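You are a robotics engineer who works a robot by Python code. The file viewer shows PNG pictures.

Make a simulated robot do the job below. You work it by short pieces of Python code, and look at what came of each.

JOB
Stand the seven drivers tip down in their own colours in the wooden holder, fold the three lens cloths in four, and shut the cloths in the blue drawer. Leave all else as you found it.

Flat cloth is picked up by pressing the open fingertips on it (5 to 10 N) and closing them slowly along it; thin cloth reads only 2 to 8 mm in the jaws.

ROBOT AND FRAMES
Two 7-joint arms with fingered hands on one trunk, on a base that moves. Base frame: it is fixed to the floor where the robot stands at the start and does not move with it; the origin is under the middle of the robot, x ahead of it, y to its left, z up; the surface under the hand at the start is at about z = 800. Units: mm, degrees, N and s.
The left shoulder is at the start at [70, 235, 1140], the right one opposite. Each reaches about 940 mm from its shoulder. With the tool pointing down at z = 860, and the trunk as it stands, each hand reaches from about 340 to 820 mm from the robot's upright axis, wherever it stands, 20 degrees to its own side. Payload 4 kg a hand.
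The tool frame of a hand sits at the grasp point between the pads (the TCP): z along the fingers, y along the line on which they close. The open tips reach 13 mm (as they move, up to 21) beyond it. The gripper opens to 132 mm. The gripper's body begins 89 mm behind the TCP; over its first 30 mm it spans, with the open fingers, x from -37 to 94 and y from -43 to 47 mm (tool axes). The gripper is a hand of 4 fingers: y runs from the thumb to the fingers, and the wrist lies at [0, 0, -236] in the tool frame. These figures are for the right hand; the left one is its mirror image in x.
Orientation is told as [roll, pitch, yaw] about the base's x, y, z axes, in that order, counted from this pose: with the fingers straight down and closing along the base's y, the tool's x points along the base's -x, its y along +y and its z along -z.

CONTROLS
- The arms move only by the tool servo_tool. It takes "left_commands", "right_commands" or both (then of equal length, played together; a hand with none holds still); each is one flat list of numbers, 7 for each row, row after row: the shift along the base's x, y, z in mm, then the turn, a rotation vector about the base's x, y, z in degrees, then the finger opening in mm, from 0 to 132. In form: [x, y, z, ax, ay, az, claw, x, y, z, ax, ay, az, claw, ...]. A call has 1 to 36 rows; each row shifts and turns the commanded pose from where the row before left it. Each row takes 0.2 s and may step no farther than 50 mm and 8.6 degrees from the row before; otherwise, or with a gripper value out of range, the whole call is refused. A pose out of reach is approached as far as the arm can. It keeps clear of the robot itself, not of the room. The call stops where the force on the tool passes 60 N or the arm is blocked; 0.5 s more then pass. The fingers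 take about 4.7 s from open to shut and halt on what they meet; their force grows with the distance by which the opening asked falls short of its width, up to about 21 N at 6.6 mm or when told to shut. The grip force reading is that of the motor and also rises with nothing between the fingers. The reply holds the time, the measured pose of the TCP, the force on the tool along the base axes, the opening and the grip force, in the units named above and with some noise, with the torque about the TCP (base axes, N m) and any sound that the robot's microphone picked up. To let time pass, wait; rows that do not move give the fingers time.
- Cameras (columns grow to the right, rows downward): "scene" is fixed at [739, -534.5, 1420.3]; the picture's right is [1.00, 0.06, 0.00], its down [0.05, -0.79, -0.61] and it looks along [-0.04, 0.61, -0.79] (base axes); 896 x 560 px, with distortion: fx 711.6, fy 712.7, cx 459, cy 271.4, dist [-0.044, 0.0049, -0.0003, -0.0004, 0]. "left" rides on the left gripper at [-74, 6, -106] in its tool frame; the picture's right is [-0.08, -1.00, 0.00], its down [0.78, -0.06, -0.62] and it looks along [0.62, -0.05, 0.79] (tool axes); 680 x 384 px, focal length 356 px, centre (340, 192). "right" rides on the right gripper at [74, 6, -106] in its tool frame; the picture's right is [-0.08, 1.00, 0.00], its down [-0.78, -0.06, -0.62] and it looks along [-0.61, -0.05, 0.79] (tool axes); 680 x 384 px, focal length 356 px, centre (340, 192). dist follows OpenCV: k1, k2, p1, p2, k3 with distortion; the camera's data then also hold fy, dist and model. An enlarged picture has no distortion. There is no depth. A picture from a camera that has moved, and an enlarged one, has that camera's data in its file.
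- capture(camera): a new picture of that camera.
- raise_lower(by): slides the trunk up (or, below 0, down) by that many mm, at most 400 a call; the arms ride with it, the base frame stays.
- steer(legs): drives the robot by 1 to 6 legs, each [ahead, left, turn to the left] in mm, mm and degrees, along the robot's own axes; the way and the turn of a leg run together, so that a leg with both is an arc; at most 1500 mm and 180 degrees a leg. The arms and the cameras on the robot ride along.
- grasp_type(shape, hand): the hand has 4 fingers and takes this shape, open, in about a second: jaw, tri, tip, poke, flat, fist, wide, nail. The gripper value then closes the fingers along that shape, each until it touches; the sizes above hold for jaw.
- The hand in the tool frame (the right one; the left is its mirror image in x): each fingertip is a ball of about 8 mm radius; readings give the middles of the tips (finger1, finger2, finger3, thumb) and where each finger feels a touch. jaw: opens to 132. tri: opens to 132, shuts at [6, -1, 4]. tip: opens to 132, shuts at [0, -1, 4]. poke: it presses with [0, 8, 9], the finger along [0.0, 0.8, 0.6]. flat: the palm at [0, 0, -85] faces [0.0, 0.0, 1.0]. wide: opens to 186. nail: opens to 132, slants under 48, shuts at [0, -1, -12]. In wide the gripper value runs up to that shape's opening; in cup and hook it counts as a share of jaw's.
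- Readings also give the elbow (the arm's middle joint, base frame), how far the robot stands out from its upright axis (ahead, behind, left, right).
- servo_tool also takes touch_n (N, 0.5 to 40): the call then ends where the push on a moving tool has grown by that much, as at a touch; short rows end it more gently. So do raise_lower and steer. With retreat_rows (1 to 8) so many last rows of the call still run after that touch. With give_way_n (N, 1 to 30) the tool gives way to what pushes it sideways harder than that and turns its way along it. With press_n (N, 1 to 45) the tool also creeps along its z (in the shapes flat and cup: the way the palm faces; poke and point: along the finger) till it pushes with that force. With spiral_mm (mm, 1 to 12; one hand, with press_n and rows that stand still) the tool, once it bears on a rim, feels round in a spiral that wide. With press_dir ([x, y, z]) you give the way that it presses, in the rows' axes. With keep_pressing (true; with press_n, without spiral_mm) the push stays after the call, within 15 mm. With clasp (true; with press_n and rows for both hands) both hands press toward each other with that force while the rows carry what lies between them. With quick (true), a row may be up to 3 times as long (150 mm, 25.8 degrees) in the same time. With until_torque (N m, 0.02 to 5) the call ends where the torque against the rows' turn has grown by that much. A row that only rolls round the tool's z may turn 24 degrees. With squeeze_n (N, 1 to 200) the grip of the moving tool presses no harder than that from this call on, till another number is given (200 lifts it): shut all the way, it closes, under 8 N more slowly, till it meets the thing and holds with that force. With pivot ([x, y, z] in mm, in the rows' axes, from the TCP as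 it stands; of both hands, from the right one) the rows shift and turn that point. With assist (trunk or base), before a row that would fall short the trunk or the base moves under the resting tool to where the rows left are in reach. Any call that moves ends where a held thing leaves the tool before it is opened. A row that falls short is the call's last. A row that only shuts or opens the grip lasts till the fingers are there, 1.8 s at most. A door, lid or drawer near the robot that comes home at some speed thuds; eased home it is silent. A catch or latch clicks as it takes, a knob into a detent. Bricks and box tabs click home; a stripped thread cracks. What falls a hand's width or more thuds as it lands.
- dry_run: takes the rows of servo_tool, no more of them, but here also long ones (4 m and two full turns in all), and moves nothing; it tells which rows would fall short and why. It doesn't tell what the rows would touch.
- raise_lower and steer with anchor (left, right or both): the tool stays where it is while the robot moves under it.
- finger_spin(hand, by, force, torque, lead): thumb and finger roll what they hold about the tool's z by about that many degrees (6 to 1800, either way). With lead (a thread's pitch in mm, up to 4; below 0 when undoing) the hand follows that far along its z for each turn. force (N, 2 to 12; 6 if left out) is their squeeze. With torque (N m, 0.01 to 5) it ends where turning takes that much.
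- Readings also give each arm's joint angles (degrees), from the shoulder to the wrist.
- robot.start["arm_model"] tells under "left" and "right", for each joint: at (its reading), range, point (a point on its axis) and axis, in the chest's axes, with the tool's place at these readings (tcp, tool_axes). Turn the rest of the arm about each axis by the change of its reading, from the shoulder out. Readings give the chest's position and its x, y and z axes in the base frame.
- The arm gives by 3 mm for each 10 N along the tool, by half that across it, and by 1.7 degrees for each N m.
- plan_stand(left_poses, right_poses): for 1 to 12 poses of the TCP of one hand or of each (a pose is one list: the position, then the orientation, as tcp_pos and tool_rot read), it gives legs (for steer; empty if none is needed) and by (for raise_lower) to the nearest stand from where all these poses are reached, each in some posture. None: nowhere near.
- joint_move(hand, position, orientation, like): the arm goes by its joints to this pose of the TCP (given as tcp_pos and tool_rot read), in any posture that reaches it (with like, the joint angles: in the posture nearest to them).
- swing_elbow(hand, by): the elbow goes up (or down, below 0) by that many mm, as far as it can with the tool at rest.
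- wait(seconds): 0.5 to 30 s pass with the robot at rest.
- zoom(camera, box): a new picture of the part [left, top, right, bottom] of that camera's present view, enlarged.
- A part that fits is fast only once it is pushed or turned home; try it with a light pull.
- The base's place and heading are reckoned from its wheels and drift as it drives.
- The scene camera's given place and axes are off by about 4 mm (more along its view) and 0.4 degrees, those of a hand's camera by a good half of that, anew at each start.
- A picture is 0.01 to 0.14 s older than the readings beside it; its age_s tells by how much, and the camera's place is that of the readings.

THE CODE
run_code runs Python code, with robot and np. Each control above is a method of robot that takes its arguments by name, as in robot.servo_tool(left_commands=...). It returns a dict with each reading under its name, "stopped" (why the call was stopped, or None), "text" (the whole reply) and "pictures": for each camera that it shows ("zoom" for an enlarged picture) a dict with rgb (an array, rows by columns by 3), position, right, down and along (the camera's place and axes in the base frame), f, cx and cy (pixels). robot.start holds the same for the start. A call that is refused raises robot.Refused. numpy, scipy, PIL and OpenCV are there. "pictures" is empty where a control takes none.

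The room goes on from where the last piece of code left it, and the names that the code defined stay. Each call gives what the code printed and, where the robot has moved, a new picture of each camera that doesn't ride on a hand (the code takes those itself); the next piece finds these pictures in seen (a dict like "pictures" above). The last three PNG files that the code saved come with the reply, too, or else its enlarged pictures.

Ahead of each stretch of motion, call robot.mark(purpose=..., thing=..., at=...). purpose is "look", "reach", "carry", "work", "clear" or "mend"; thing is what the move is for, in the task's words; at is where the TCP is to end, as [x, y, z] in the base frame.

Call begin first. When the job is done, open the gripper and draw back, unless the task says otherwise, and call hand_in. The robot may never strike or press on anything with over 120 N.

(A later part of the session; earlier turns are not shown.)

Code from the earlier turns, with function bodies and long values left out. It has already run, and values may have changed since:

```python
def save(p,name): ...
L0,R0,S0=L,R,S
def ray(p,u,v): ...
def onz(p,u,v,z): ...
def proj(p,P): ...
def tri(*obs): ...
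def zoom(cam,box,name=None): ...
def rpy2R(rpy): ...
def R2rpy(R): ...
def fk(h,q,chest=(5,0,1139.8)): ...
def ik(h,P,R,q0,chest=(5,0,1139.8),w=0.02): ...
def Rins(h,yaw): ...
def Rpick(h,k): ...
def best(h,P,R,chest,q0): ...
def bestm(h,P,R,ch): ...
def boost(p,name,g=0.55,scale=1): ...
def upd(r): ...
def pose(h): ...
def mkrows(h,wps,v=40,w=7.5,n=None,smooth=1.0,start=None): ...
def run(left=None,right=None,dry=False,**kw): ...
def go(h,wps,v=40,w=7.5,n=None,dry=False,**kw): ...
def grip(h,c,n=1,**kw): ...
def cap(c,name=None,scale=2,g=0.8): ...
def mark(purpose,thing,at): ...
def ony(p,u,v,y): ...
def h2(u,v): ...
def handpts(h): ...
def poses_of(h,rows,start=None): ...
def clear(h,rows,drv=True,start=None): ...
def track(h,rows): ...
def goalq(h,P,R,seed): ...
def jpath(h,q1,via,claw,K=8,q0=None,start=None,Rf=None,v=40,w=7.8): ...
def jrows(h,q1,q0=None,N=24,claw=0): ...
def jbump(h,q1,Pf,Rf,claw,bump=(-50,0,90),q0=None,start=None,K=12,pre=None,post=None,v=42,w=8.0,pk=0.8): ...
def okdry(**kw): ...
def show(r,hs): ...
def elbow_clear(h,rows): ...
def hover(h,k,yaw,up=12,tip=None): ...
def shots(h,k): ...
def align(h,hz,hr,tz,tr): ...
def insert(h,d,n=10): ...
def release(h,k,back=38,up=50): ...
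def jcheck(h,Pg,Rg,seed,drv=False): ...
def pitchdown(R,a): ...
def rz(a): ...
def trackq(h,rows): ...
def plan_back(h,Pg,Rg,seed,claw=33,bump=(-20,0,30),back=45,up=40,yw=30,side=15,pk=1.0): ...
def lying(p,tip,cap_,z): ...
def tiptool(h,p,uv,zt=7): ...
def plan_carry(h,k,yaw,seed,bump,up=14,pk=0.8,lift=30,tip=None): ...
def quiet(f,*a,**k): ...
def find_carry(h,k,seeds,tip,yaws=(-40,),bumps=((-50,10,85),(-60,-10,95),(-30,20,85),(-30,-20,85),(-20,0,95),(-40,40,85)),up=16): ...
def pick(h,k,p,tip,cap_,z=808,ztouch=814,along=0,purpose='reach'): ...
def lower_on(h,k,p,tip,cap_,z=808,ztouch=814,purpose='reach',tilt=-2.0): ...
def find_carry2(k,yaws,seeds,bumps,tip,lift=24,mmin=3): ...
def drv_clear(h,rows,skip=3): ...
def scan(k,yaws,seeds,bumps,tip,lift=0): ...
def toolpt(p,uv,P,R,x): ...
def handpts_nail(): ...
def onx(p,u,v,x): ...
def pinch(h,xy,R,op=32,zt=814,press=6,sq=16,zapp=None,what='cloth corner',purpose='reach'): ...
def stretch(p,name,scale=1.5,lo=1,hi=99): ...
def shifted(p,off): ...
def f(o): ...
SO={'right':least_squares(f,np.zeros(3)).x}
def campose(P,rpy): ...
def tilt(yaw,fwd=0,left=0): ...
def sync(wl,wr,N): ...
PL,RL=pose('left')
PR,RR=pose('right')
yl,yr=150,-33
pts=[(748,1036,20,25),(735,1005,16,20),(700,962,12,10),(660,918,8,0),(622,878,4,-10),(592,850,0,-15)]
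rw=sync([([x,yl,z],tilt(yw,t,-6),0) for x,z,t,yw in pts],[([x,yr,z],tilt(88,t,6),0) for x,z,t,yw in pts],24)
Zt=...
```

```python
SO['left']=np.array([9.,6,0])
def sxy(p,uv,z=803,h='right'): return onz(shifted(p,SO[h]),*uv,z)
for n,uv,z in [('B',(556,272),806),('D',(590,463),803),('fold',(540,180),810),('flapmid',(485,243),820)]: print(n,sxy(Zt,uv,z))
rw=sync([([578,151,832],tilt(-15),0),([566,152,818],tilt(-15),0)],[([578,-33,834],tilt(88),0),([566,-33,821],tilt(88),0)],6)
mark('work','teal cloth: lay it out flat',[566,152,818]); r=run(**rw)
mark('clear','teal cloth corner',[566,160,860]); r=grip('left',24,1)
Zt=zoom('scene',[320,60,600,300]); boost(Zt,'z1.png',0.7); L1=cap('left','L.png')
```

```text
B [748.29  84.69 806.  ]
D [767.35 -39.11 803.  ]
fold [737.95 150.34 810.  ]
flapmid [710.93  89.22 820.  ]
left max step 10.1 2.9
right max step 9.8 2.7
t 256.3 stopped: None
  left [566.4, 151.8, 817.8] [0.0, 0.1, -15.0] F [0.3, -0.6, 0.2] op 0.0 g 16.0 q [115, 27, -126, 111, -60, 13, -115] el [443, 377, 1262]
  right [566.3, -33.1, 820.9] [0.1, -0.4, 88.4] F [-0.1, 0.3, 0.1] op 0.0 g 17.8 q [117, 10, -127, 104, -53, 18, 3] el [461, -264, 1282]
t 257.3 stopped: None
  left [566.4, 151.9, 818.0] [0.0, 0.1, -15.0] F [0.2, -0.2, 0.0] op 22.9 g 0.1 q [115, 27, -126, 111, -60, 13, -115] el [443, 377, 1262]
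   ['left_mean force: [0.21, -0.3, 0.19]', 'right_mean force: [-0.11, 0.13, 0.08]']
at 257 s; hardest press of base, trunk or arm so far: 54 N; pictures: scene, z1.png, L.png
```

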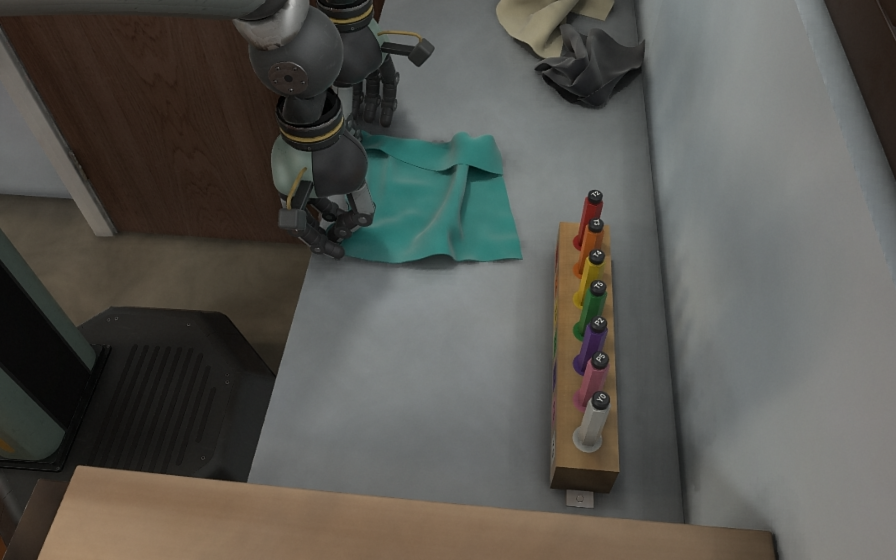

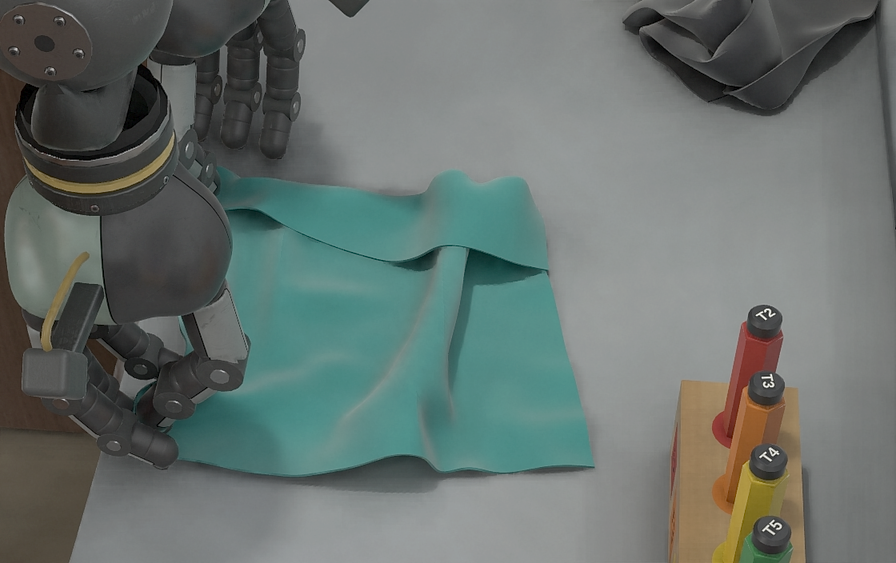

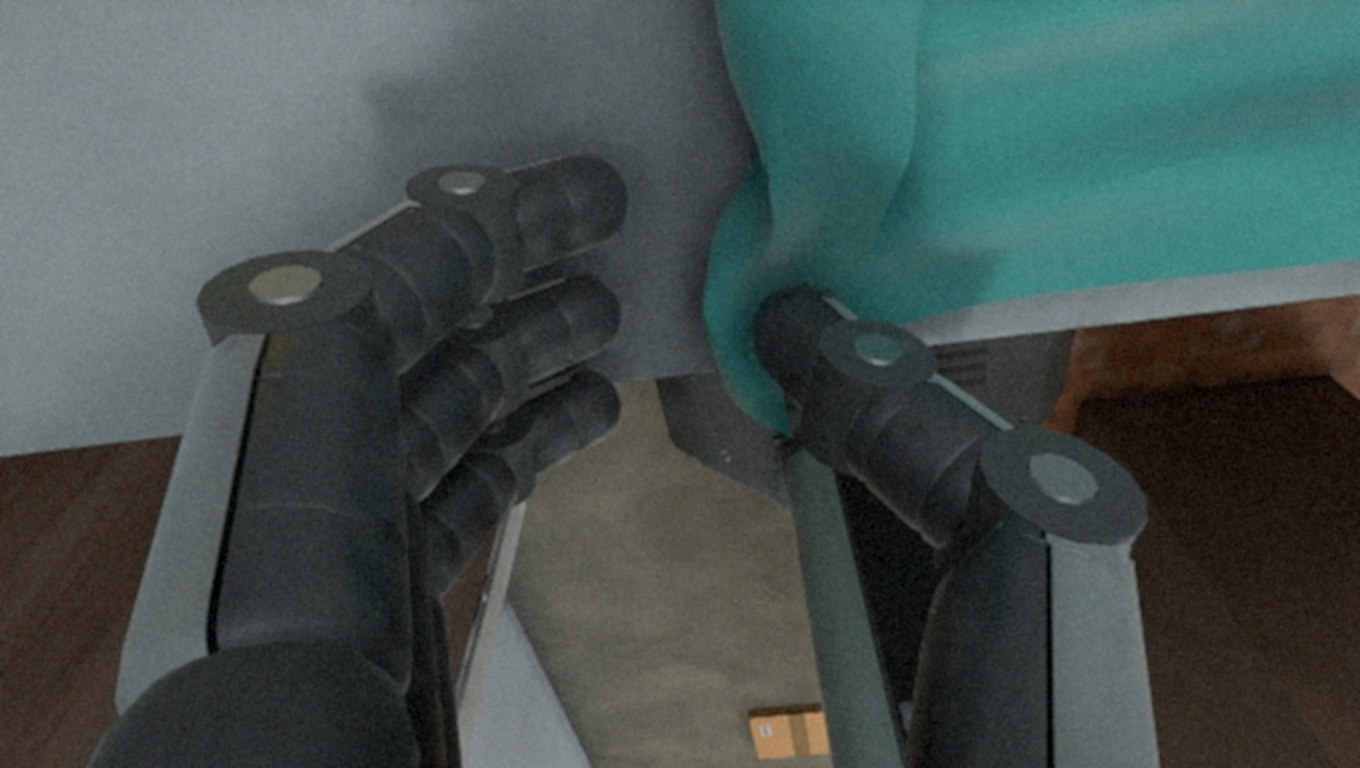

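```python
p=cap('scene','sc.png')
z=zoom('scene',[320,60,600,300],'z1.png')
pl=cap('left','l.png')
print(pose('left'),pose('right'))
```

```text
(array([566.4, 151.9, 818. ]), array([[-0.97,  0.26, -0.  ],
       [ 0.26,  0.97,  0.  ],
       [ 0.  ,  0.  , -1.  ]])) (array([566.4, -33.3, 821. ]), array([[-0.03, -1.  , -0.  ],
       [-1.  ,  0.03,  0.01],
       [-0.01,  0.  , -1.  ]]))
at 257 s; hardest press of base, trunk or arm so far: 54 N; pictures: sc.png, z1.png, l.png
```

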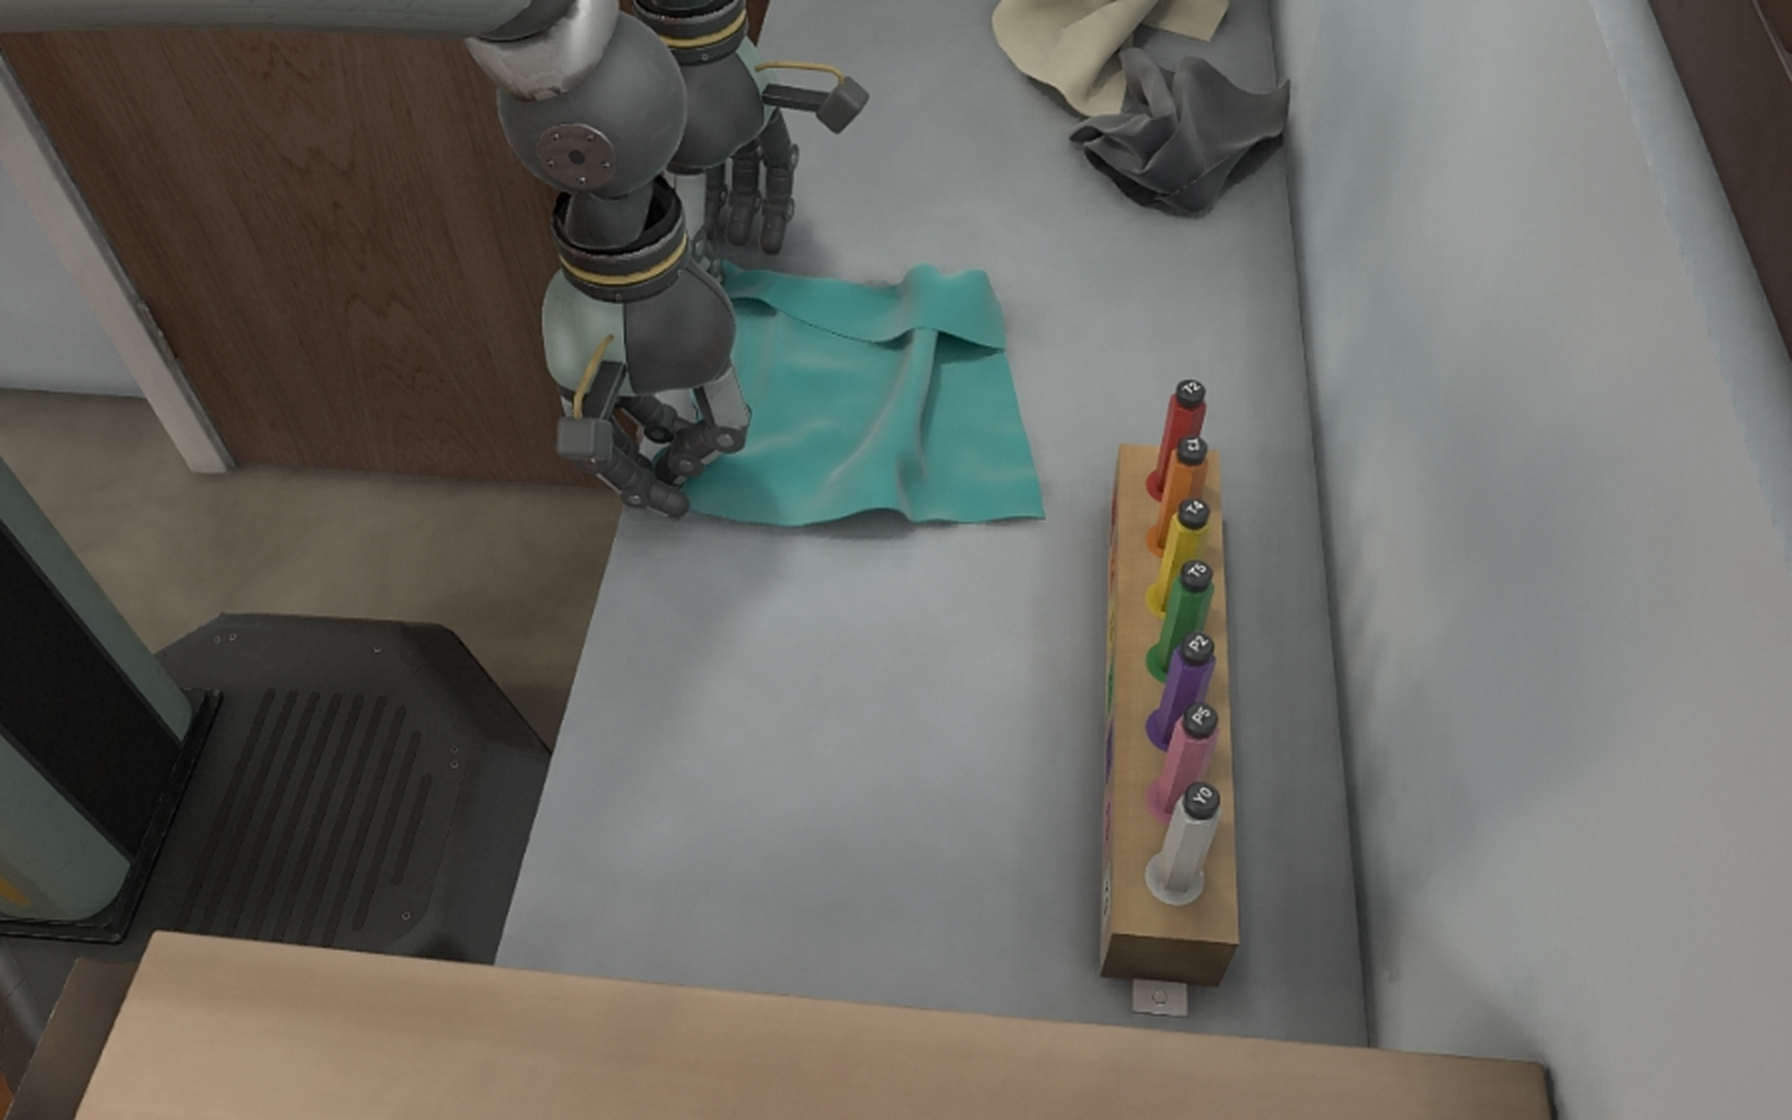

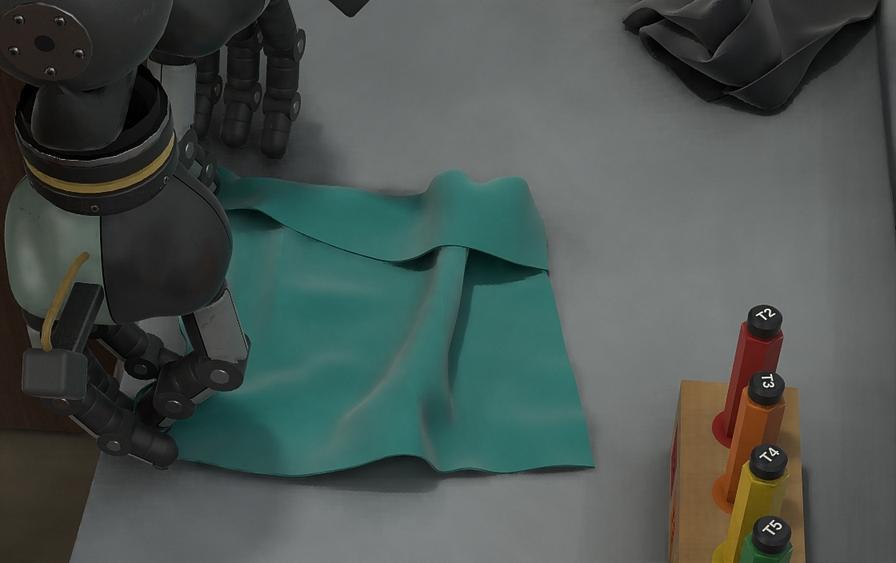

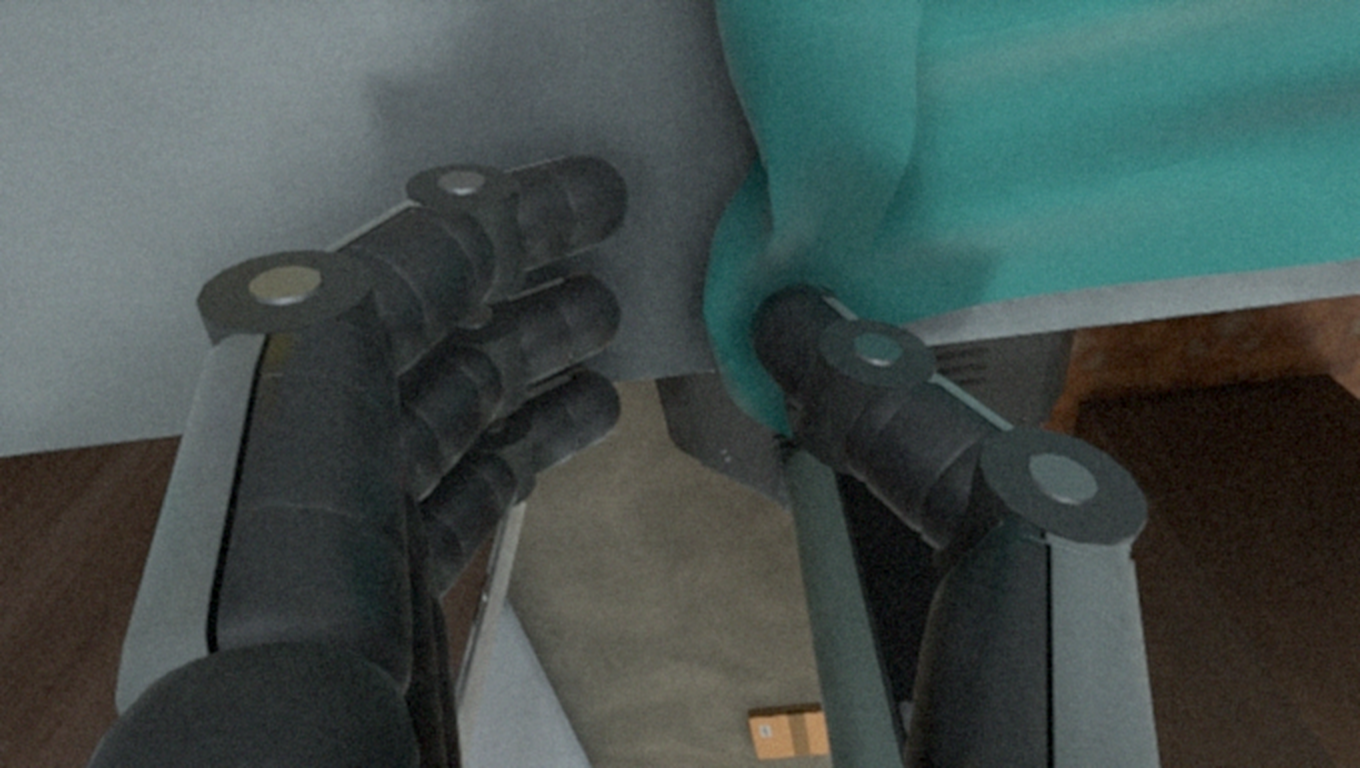

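```python
mark('clear','teal cloth',[600,150,885])
R0l=rpy2R([0,0,-8])
rows=mkrows('left',[([566,152,850],None,24),([600,150,885],R0l,30)],v=25)
if okdry(left=rows):
    r=run(left=rows)
pl=cap('left','l.png')
z=zoom('scene',[320,80,540,280],'z1.png')
```

```text
every row is in reach
left fingertips at the last pose, as now bent (base frame): [[626.0, 166.0, 880.0], [603.0, 170.0, 880.0], [580.0, 173.0, 880.0], [597.0, 128.0, 881.0]]
t 258.9 stopped: None
  left [600.3, 149.5, 885.2] [-0.2, -0.3, -8.3] F [-0.1, -0.4, -0.2] op 28.6 g 0.0 q [121, 26, -123, 104, -65, 22, -113] el [432, 371, 1292]
at 259 s; hardest press of base, trunk or arm so far: 54 N; pictures: scene, l.png, z1.png
```

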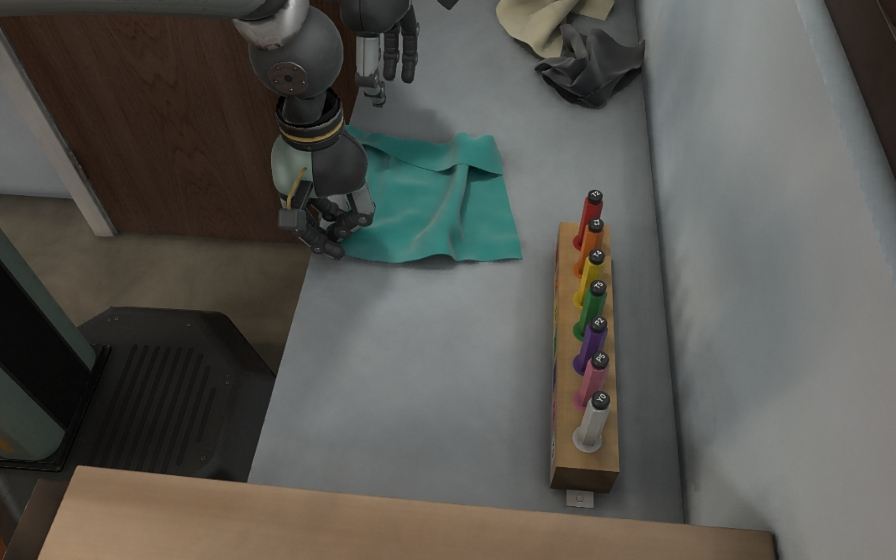

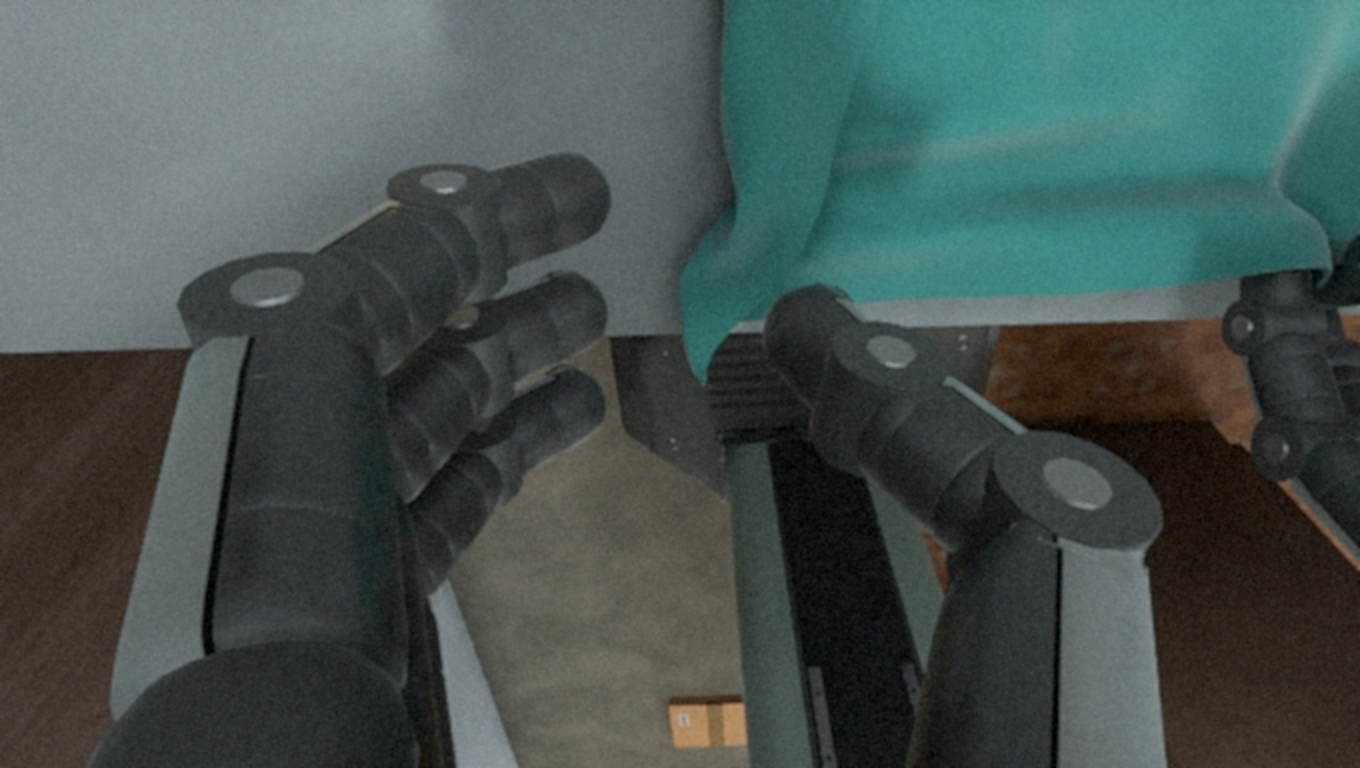

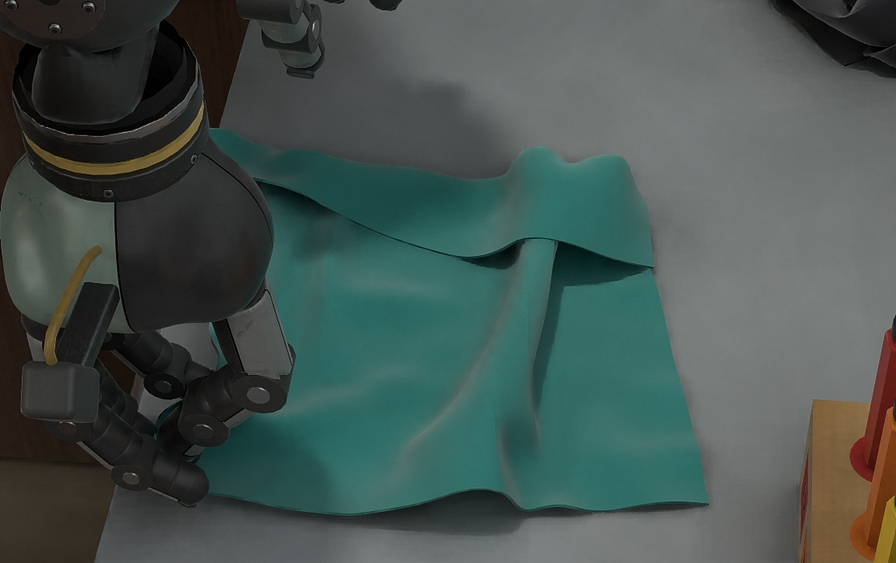

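```python
for uv,zz in (((653,267),806),((600,254),809),((550,239),816),((708,503),802),((625,158),812)):
    print(uv,sxy(z,uv,zz,'left').round(1))
zB=z
mark('reach','teal cloth corner',[728,92,816])
rows=mkrows('left',[([728,92,862],rpy2R([0,0,0]),30)],v=35)
if okdry(left=rows):
    r=run(left=rows)
pl=cap('left','l.png')
z=zoom('scene',[400,90,560,250],'z1.png')
```

```text
(653, 267) [744.1  85.2 806. ]
(600, 254) [720.9  88.7 809. ]
(550, 239) [699.   89.3 816. ]
(708, 503) [769.3 -41.4 802. ]
(625, 158) [729.6 147.7 812. ]
every row is in reach
left fingertips at the last pose, as now bent (base frame): [[751.0, 114.0, 855.0], [728.0, 115.0, 856.0], [705.0, 115.0, 855.0], [728.0, 67.0, 857.0]]
t 260.8 stopped: None
  left [727.5, 91.7, 861.6] [0.2, 0.1, 0.1] F [-0.1, 0.1, 0.1] op 28.6 g 0.0 q [111, 4, -129, 64, -65, 34, -120] el [477, 242, 1247]
at 261 s; hardest press of base, trunk or arm so far: 54 N; pictures: scene, l.png, z1.png
```

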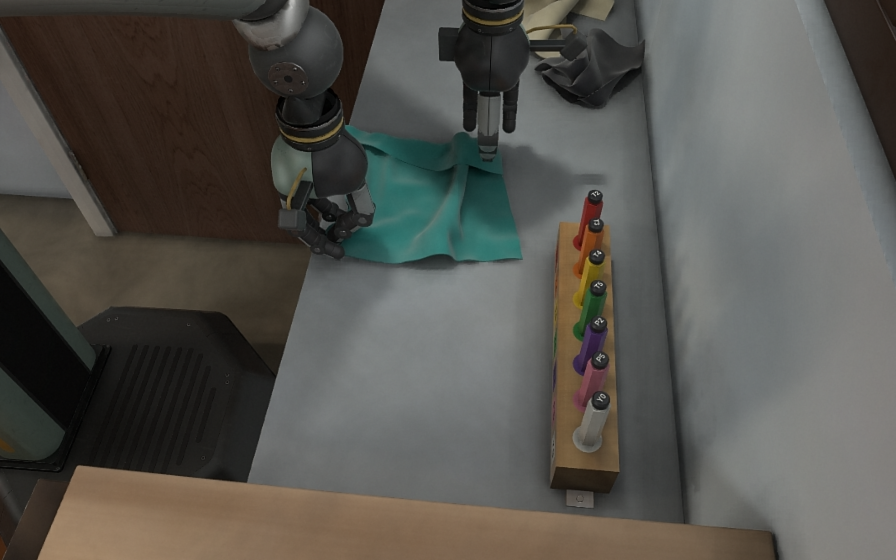

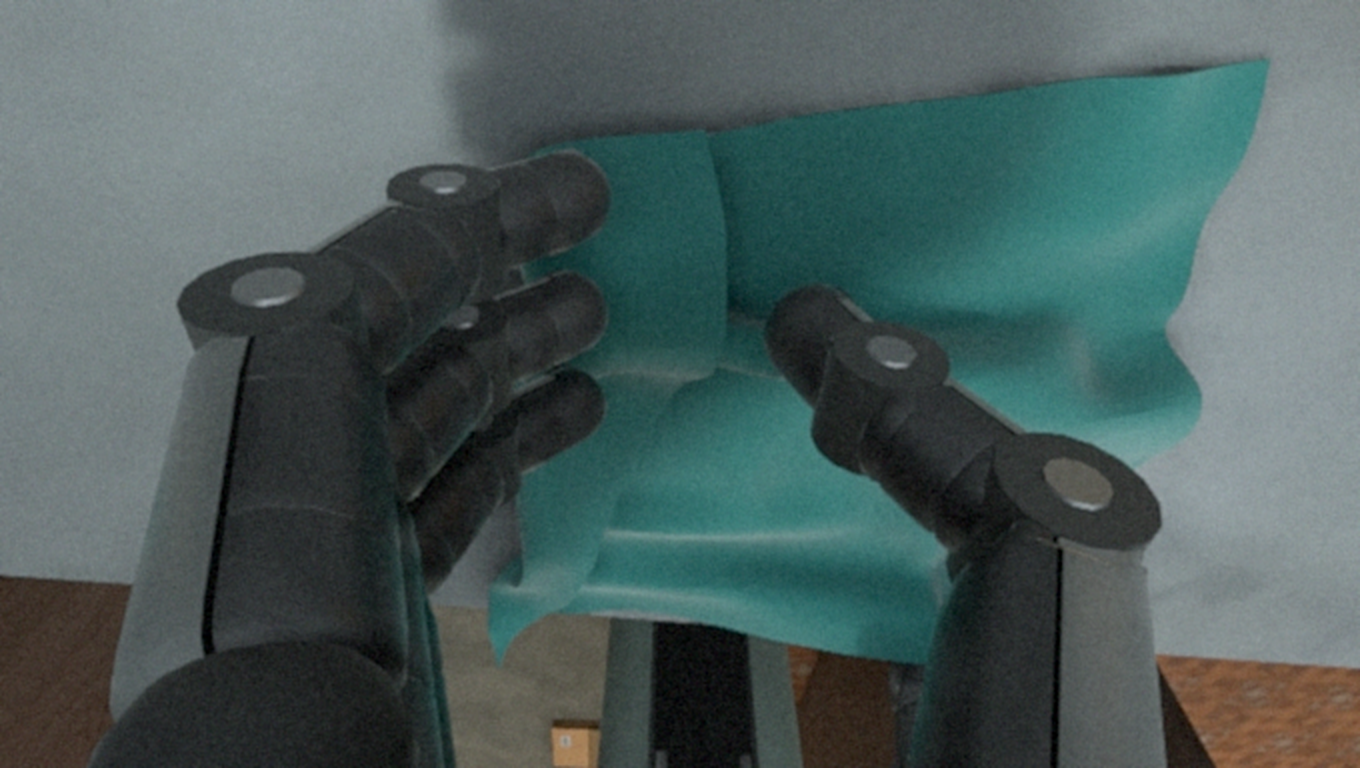

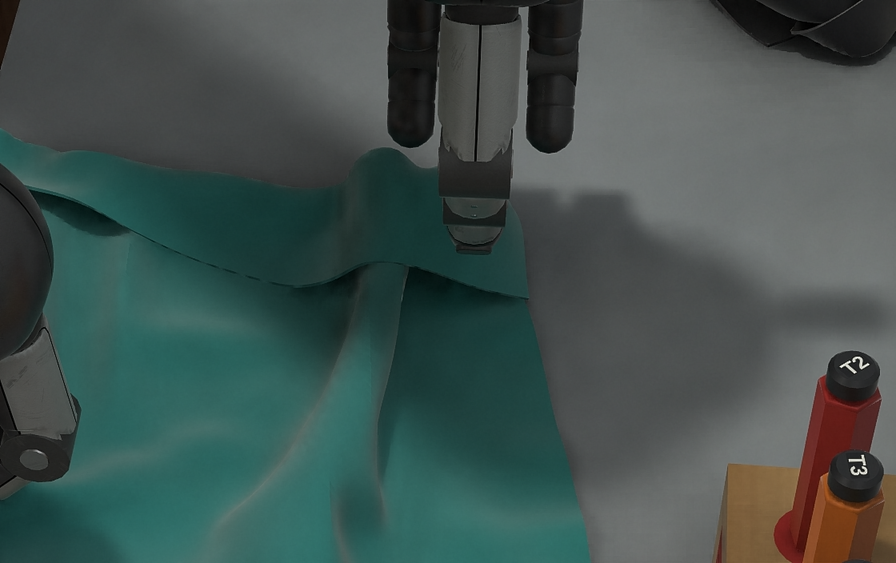

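```python
zs=shifted(z,SO['left'])
print('B',tri((pl,*h2(706,129)),(zs,528,298)))
print('D',tri((pl,*h2(1269,58)),(shifted(zB,SO['left']),708,503)))
# edge curve: scene points vs left camera polyline
eL=np.array([(706,129),(716,175),(723,230),(727,290),(725,335),(719,368)],float)
from scipy.interpolate import interp1d
fe=interp1d(eL[:,1],eL[:,0],fill_value='extrapolate')
for uv in ((528,298),(490,292),(460,284),(435,275),(410,266),(385,262)):
    best=min(((abs(fe(2*proj(pl,onz(zs,*uv,zz))[1]+.5)-(2*proj(pl,onz(zs,*uv,zz))[0]+.5)),zz) for zz in np.arange(798,835,0.5)))
    print(uv,best,onz(zs,*uv,best[1]).round(1))
print('A',onz(pl,*h2(500,665),803).round(1))
```

```text
B (array([745.46,  88.77, 801.84]), [1.34, 1.34])
D (array([770.2 , -36.44, 795.68]), [0.49, 0.49])
(528, 298) (np.float64(0.3463790422550801), np.float64(804.0)) [744.2  87.4 804. ]
(490, 292) (np.float64(0.87703765315689), np.float64(810.0)) [730.9  83.3 810. ]
(460, 284) (np.float64(0.005085740138838446), np.float64(815.0)) [720.5  81.5 815. ]
(435, 275) (np.float64(0.7397337262168548), np.float64(820.0)) [711.8  80.2 820. ]
(410, 266) (np.float64(1.207593119231774), np.float64(824.0)) [703.2  79.8 824. ]
(385, 262) (np.float64(0.9598628730404926), np.float64(824.5)) [694.6  80.7 824.5]
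A [514.7 153.1 803. ]
at 261 s; hardest press of base, trunk or arm so far: 54 N; pictures: none, as the robot has not moved
```

```python
R00=rpy2R([0,0,0])
rows=mkrows('left',[([725,88,816],R00,30)],v=15)
r=run(left=rows)
rows=[[0,10/7,0,0,0,0,c] for c in (26,22,18,13,8,4,0)]+[[0,0,0,0,0,0,0]]*2
r=run(left=rows,squeeze_n=16)
print(r['left_fingertips'])
pl=cap('left','l.png')
z=zoom('scene',[400,90,560,250],'z1.png')
```

```text
t 262.4 stopped: None
  left [725.8, 87.5, 816.2] [0.2, 0.0, 0.1] F [-0.1, 0.1, 0.8] op 28.6 g 0.0 q [106, 3, -130, 63, -62, 31, -118] el [484, 239, 1220]
t 264.6 stopped: None
  left [725.9, 97.6, 816.5] [0.2, 0.0, 0.1] F [0.1, 0.1, 0.9] op 6.8 g 15.7 q [106, 5, -130, 64, -62, 31, -119] el [484, 248, 1222]
   ['left_mean force: [0.03, 0.02, 0.71]', 'right_mean force: [-0.11, 0.1, 0.1]']
[[-22.9, 4.3, 2.0], [-0.9, 12.6, 5.6], [23.1, 4.3, 2.5], [0.1, -4.8, -0.4]]
at 265 s; hardest press of base, trunk or arm so far: 54 N; pictures: scene, l.png, z1.png
```

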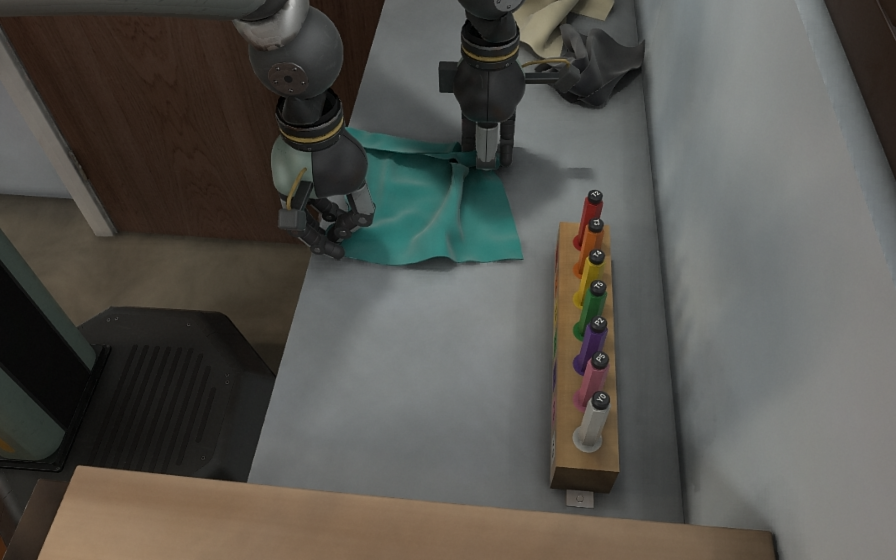

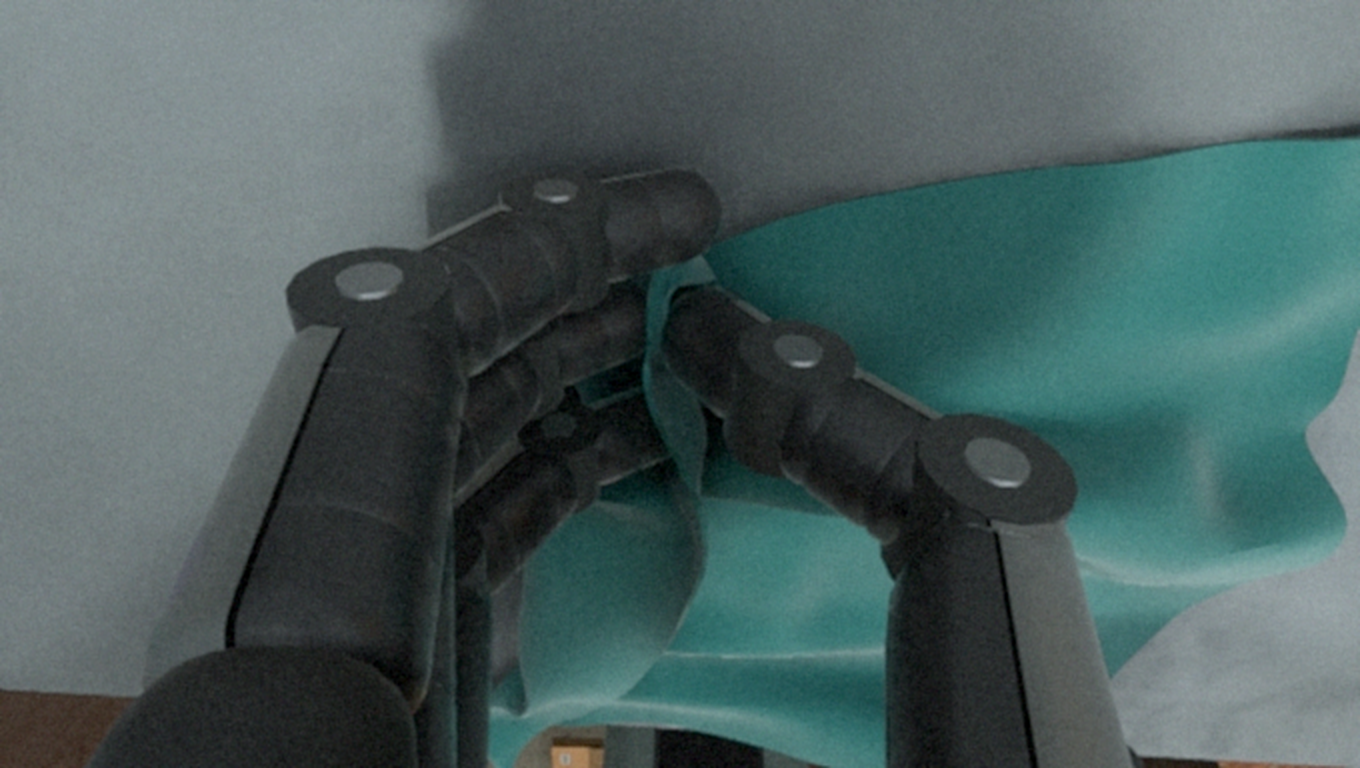

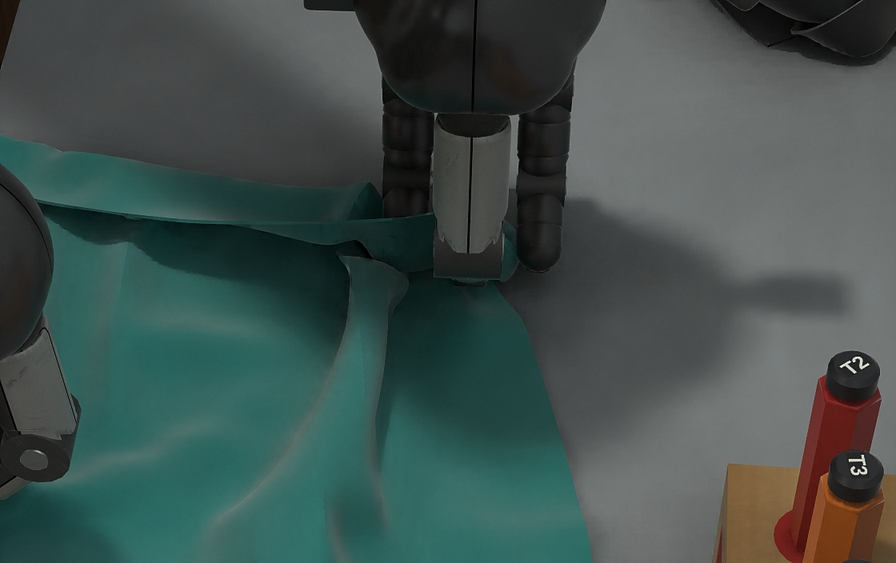

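```python
mark('work','teal cloth',[755,196,824])
rows=mkrows('left',[([728,112,850],R00,0),([738,145,866],R00,0),([750,180,852],R00,0),([755,196,826],R00,0)],v=18)
if okdry(left=rows):
    r=run(left=rows)
pl=cap('left','l.png')
z=zoom('scene',[320,60,600,300],'z1.png')
```

```text
every row is in reach
left fingertips at the last pose, as now bent (base frame): [[777.0, 200.0, 823.0], [754.0, 210.0, 820.0], [731.0, 201.0, 823.0], [754.0, 192.0, 825.0]]
t 267.4 stopped: None
  left [754.6, 196.6, 825.5] [-0.4, 0.1, 0.1] F [-0.1, -0.1, 0.0] op 0.0 g 15.7 q [106, 13, -131, 58, -65, 32, -132] el [481, 296, 1215]
at 269 s; hardest press of base, trunk or arm so far: 54 N; pictures: scene, l.png, z1.png
```

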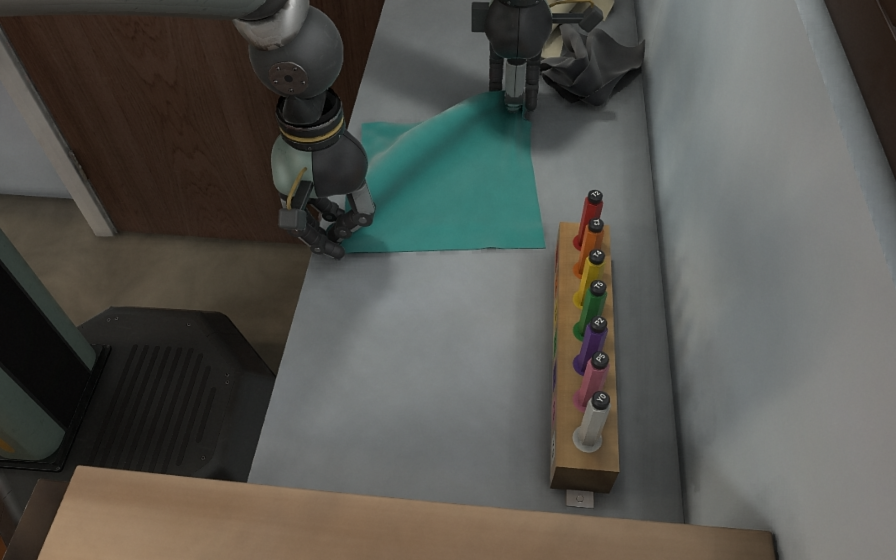

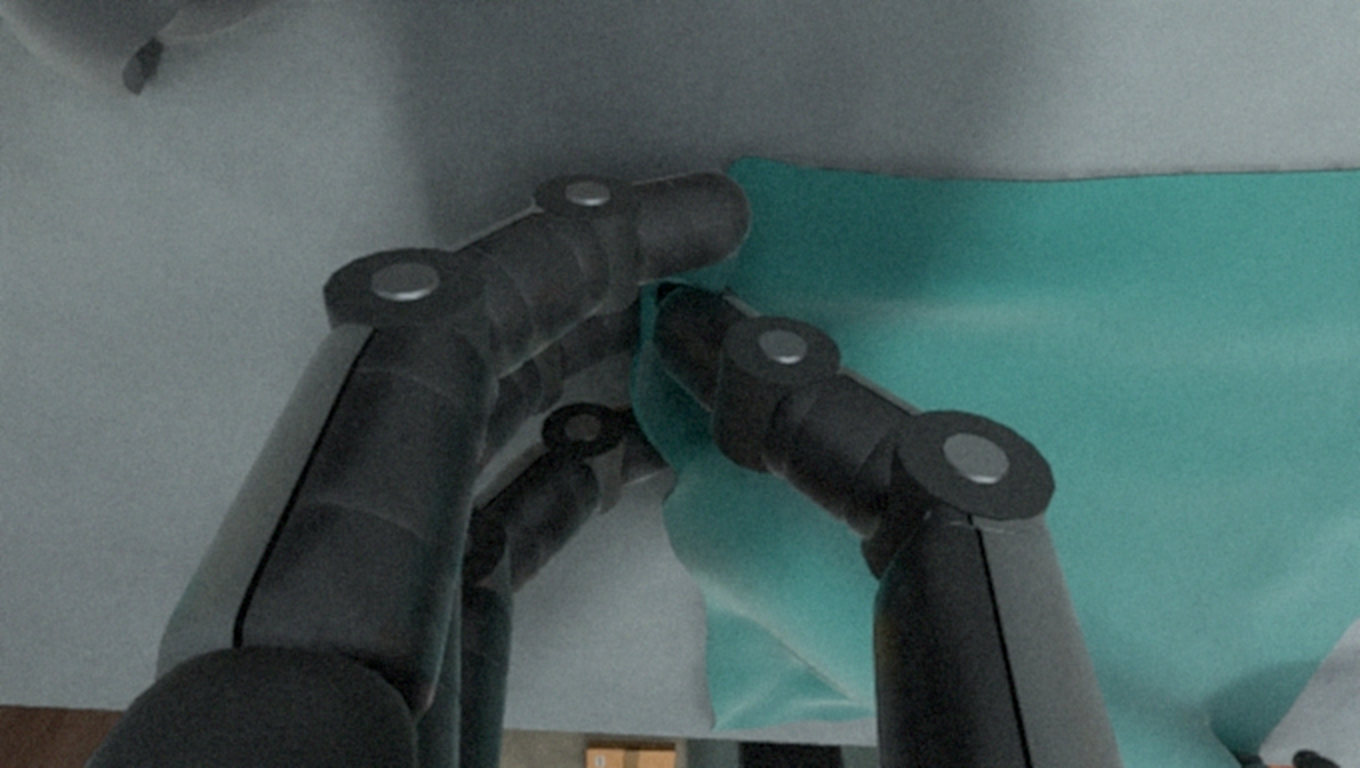

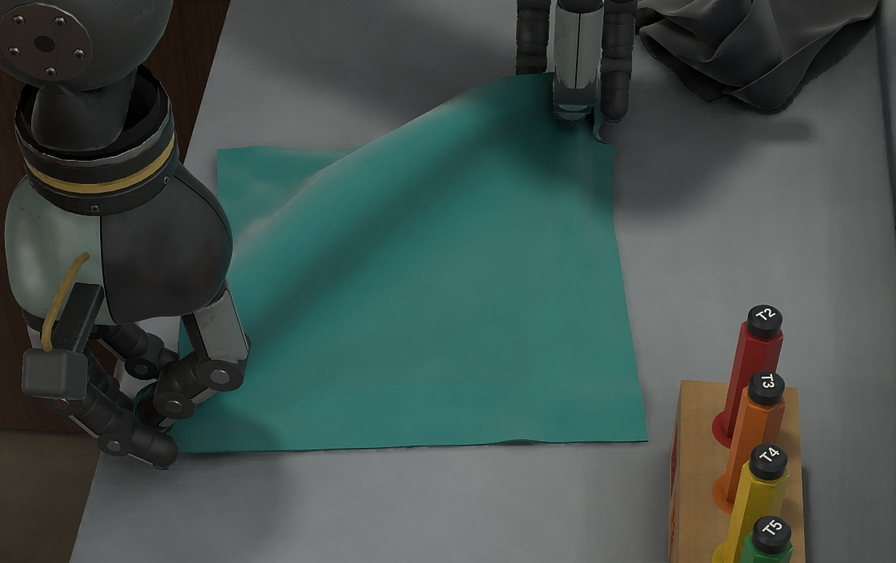

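```python
for uv in ((218,150),(648,441),(615,146)): print(sxy(z,uv,803,'left').round(1))
mark('clear','teal cloth',[745,196,870])
r=run(left=[[0,0,-2,0,0,0,14],[0,0,-1,0,0,0,26],[0,0,0,0,0,0,26]])
mark('reach','teal cloth corner',[590,160,865])
R90=rpy2R([0,0,90])
rows=mkrows('left',[([755,196,862],R00,30),([680,190,885],rpy2R([0,0,45]),32),([590,165,868],R90,32)],v=30,w=7.5)
if okdry(left=rows):
    print(elbow_clear('left',rows))
    r=run(left=rows)
pl=cap('left','l.png')
z=zoom('scene',[320,60,600,300],'z1.png')
```

```text
[557.8 171.1 803. ]
[795.1 -25.1 803. ]
[779.1 188.5 803. ]
t 269.8 stopped: None
  left [754.4, 196.3, 822.3] [-0.4, 0.1, 0.0] F [0.0, 0.2, -0.1] op 25.7 g 0.0 q [105, 13, -131, 58, -64, 32, -132] el [482, 296, 1213]
every row is in reach
left fingertips at the last pose, as now bent (base frame): [[570.0, 188.0, 863.0], [569.0, 165.0, 863.0], [569.0, 142.0, 862.0], [614.0, 165.0, 864.0]]
elbow: cabinet 499 left wall 139 q end [ 107.   32. -107.  104.  -79.   12.  -20.] [ 442.  404. 1226.]
138.55643487501555
t 273.6 stopped: None
  left [590.2, 165.4, 867.4] [0.1, 0.1, 89.9] F [0.1, 0.2, -0.1] op 30.4 g 0.1 q [115, 31, -117, 106, -71, 16, -17] el [434, 396, 1261]
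at 274 s; hardest press of base, trunk or arm so far: 54 N; pictures: scene, l.png, z1.png
```

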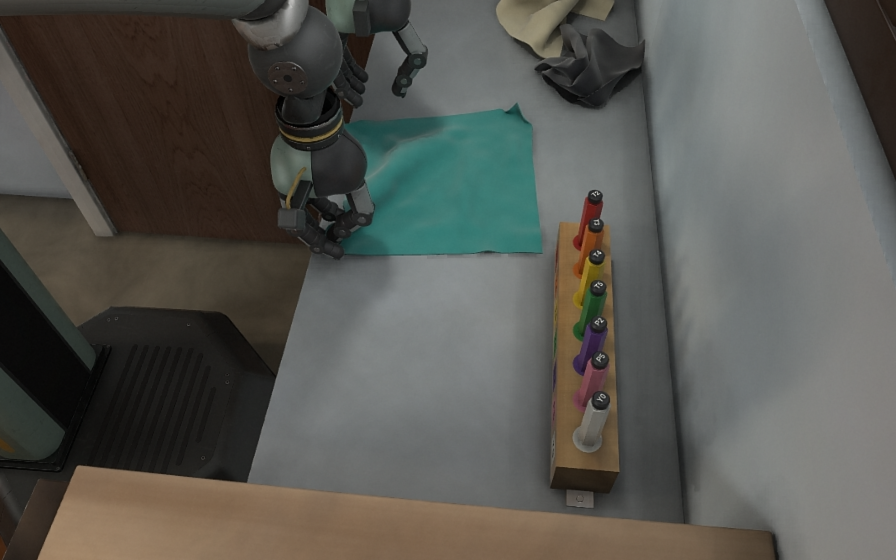

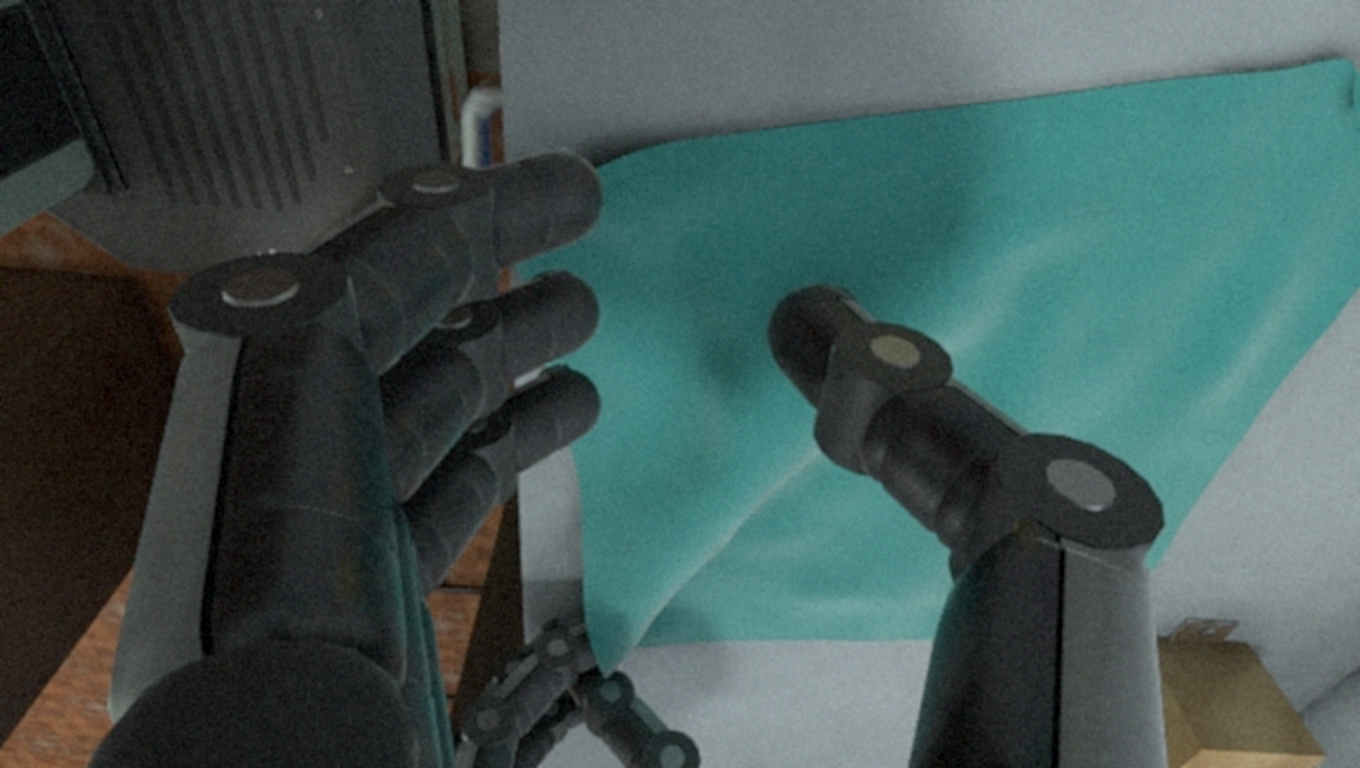

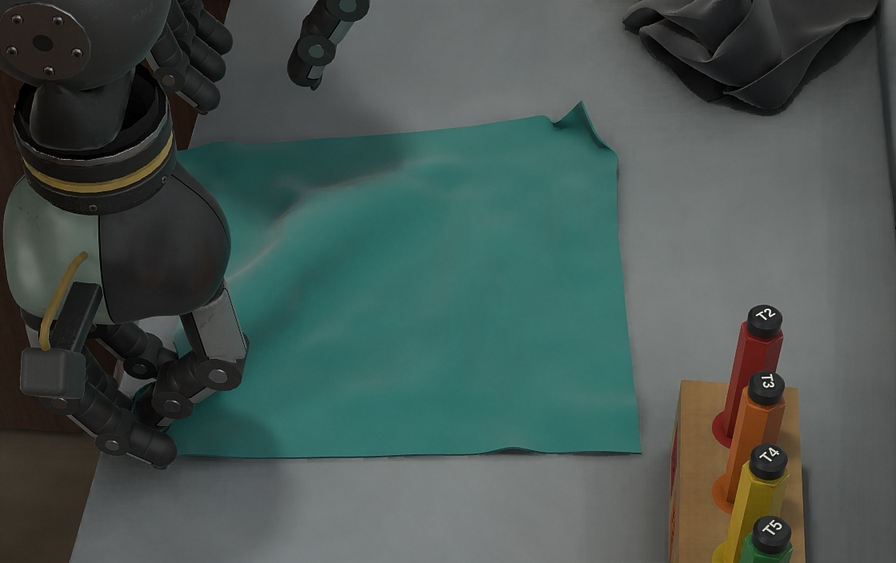

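```python
for nm,uv in (('near',(515,270)),('near',(560,400)),('near',(577,470)),('near',(585,600)),('left',(600,168)),('left',(680,142)),('left',(1000,100)),('left',(1345,60)),('tbl',(500,30)),('tbl',(503,140)),('tbl',(520,480)),('tbl',(524,640)),('right',(650,643)),('right',(930,639))):
    print(nm,onz(pl,*h2(*uv),802).round(1))
for uv in ((178,151),(215,143),(545,116),(617,155),(641,452),(180,455)): print(sxy(z,uv,802,'left').round(1))
zz=zoom('scene',[470,80,570,160],'z2.png')
```

```text
near [546.7 141.9 802. ]
near [557.6  97.  802. ]
near [562.4  66.7 802. ]
near [564.5  -6.6 802. ]
left [569.6 172.2 802. ]
left [588.8 180.1 802. ]
left [662.2 195.5 802. ]
left [736.3 209.9 802. ]
tbl [547.5 201.7 802. ]
tbl [546.2 177.3 802. ]
tbl [542.9  60.4 802. ]
tbl [538.4 -37.1 802. ]
right [592.  -35.2 802. ]
right [710.4 -22.8 802. ]
[535.4 170.  802. ]
[555. 178. 802.]
[739.3 213.  802. ]
[780.3 182.1 802. ]
[791.8 -31.3 802. ]
[571.6 -47.  802. ]
at 274 s; hardest press of base, trunk or arm so far: 54 N; pictures: z2.png
```

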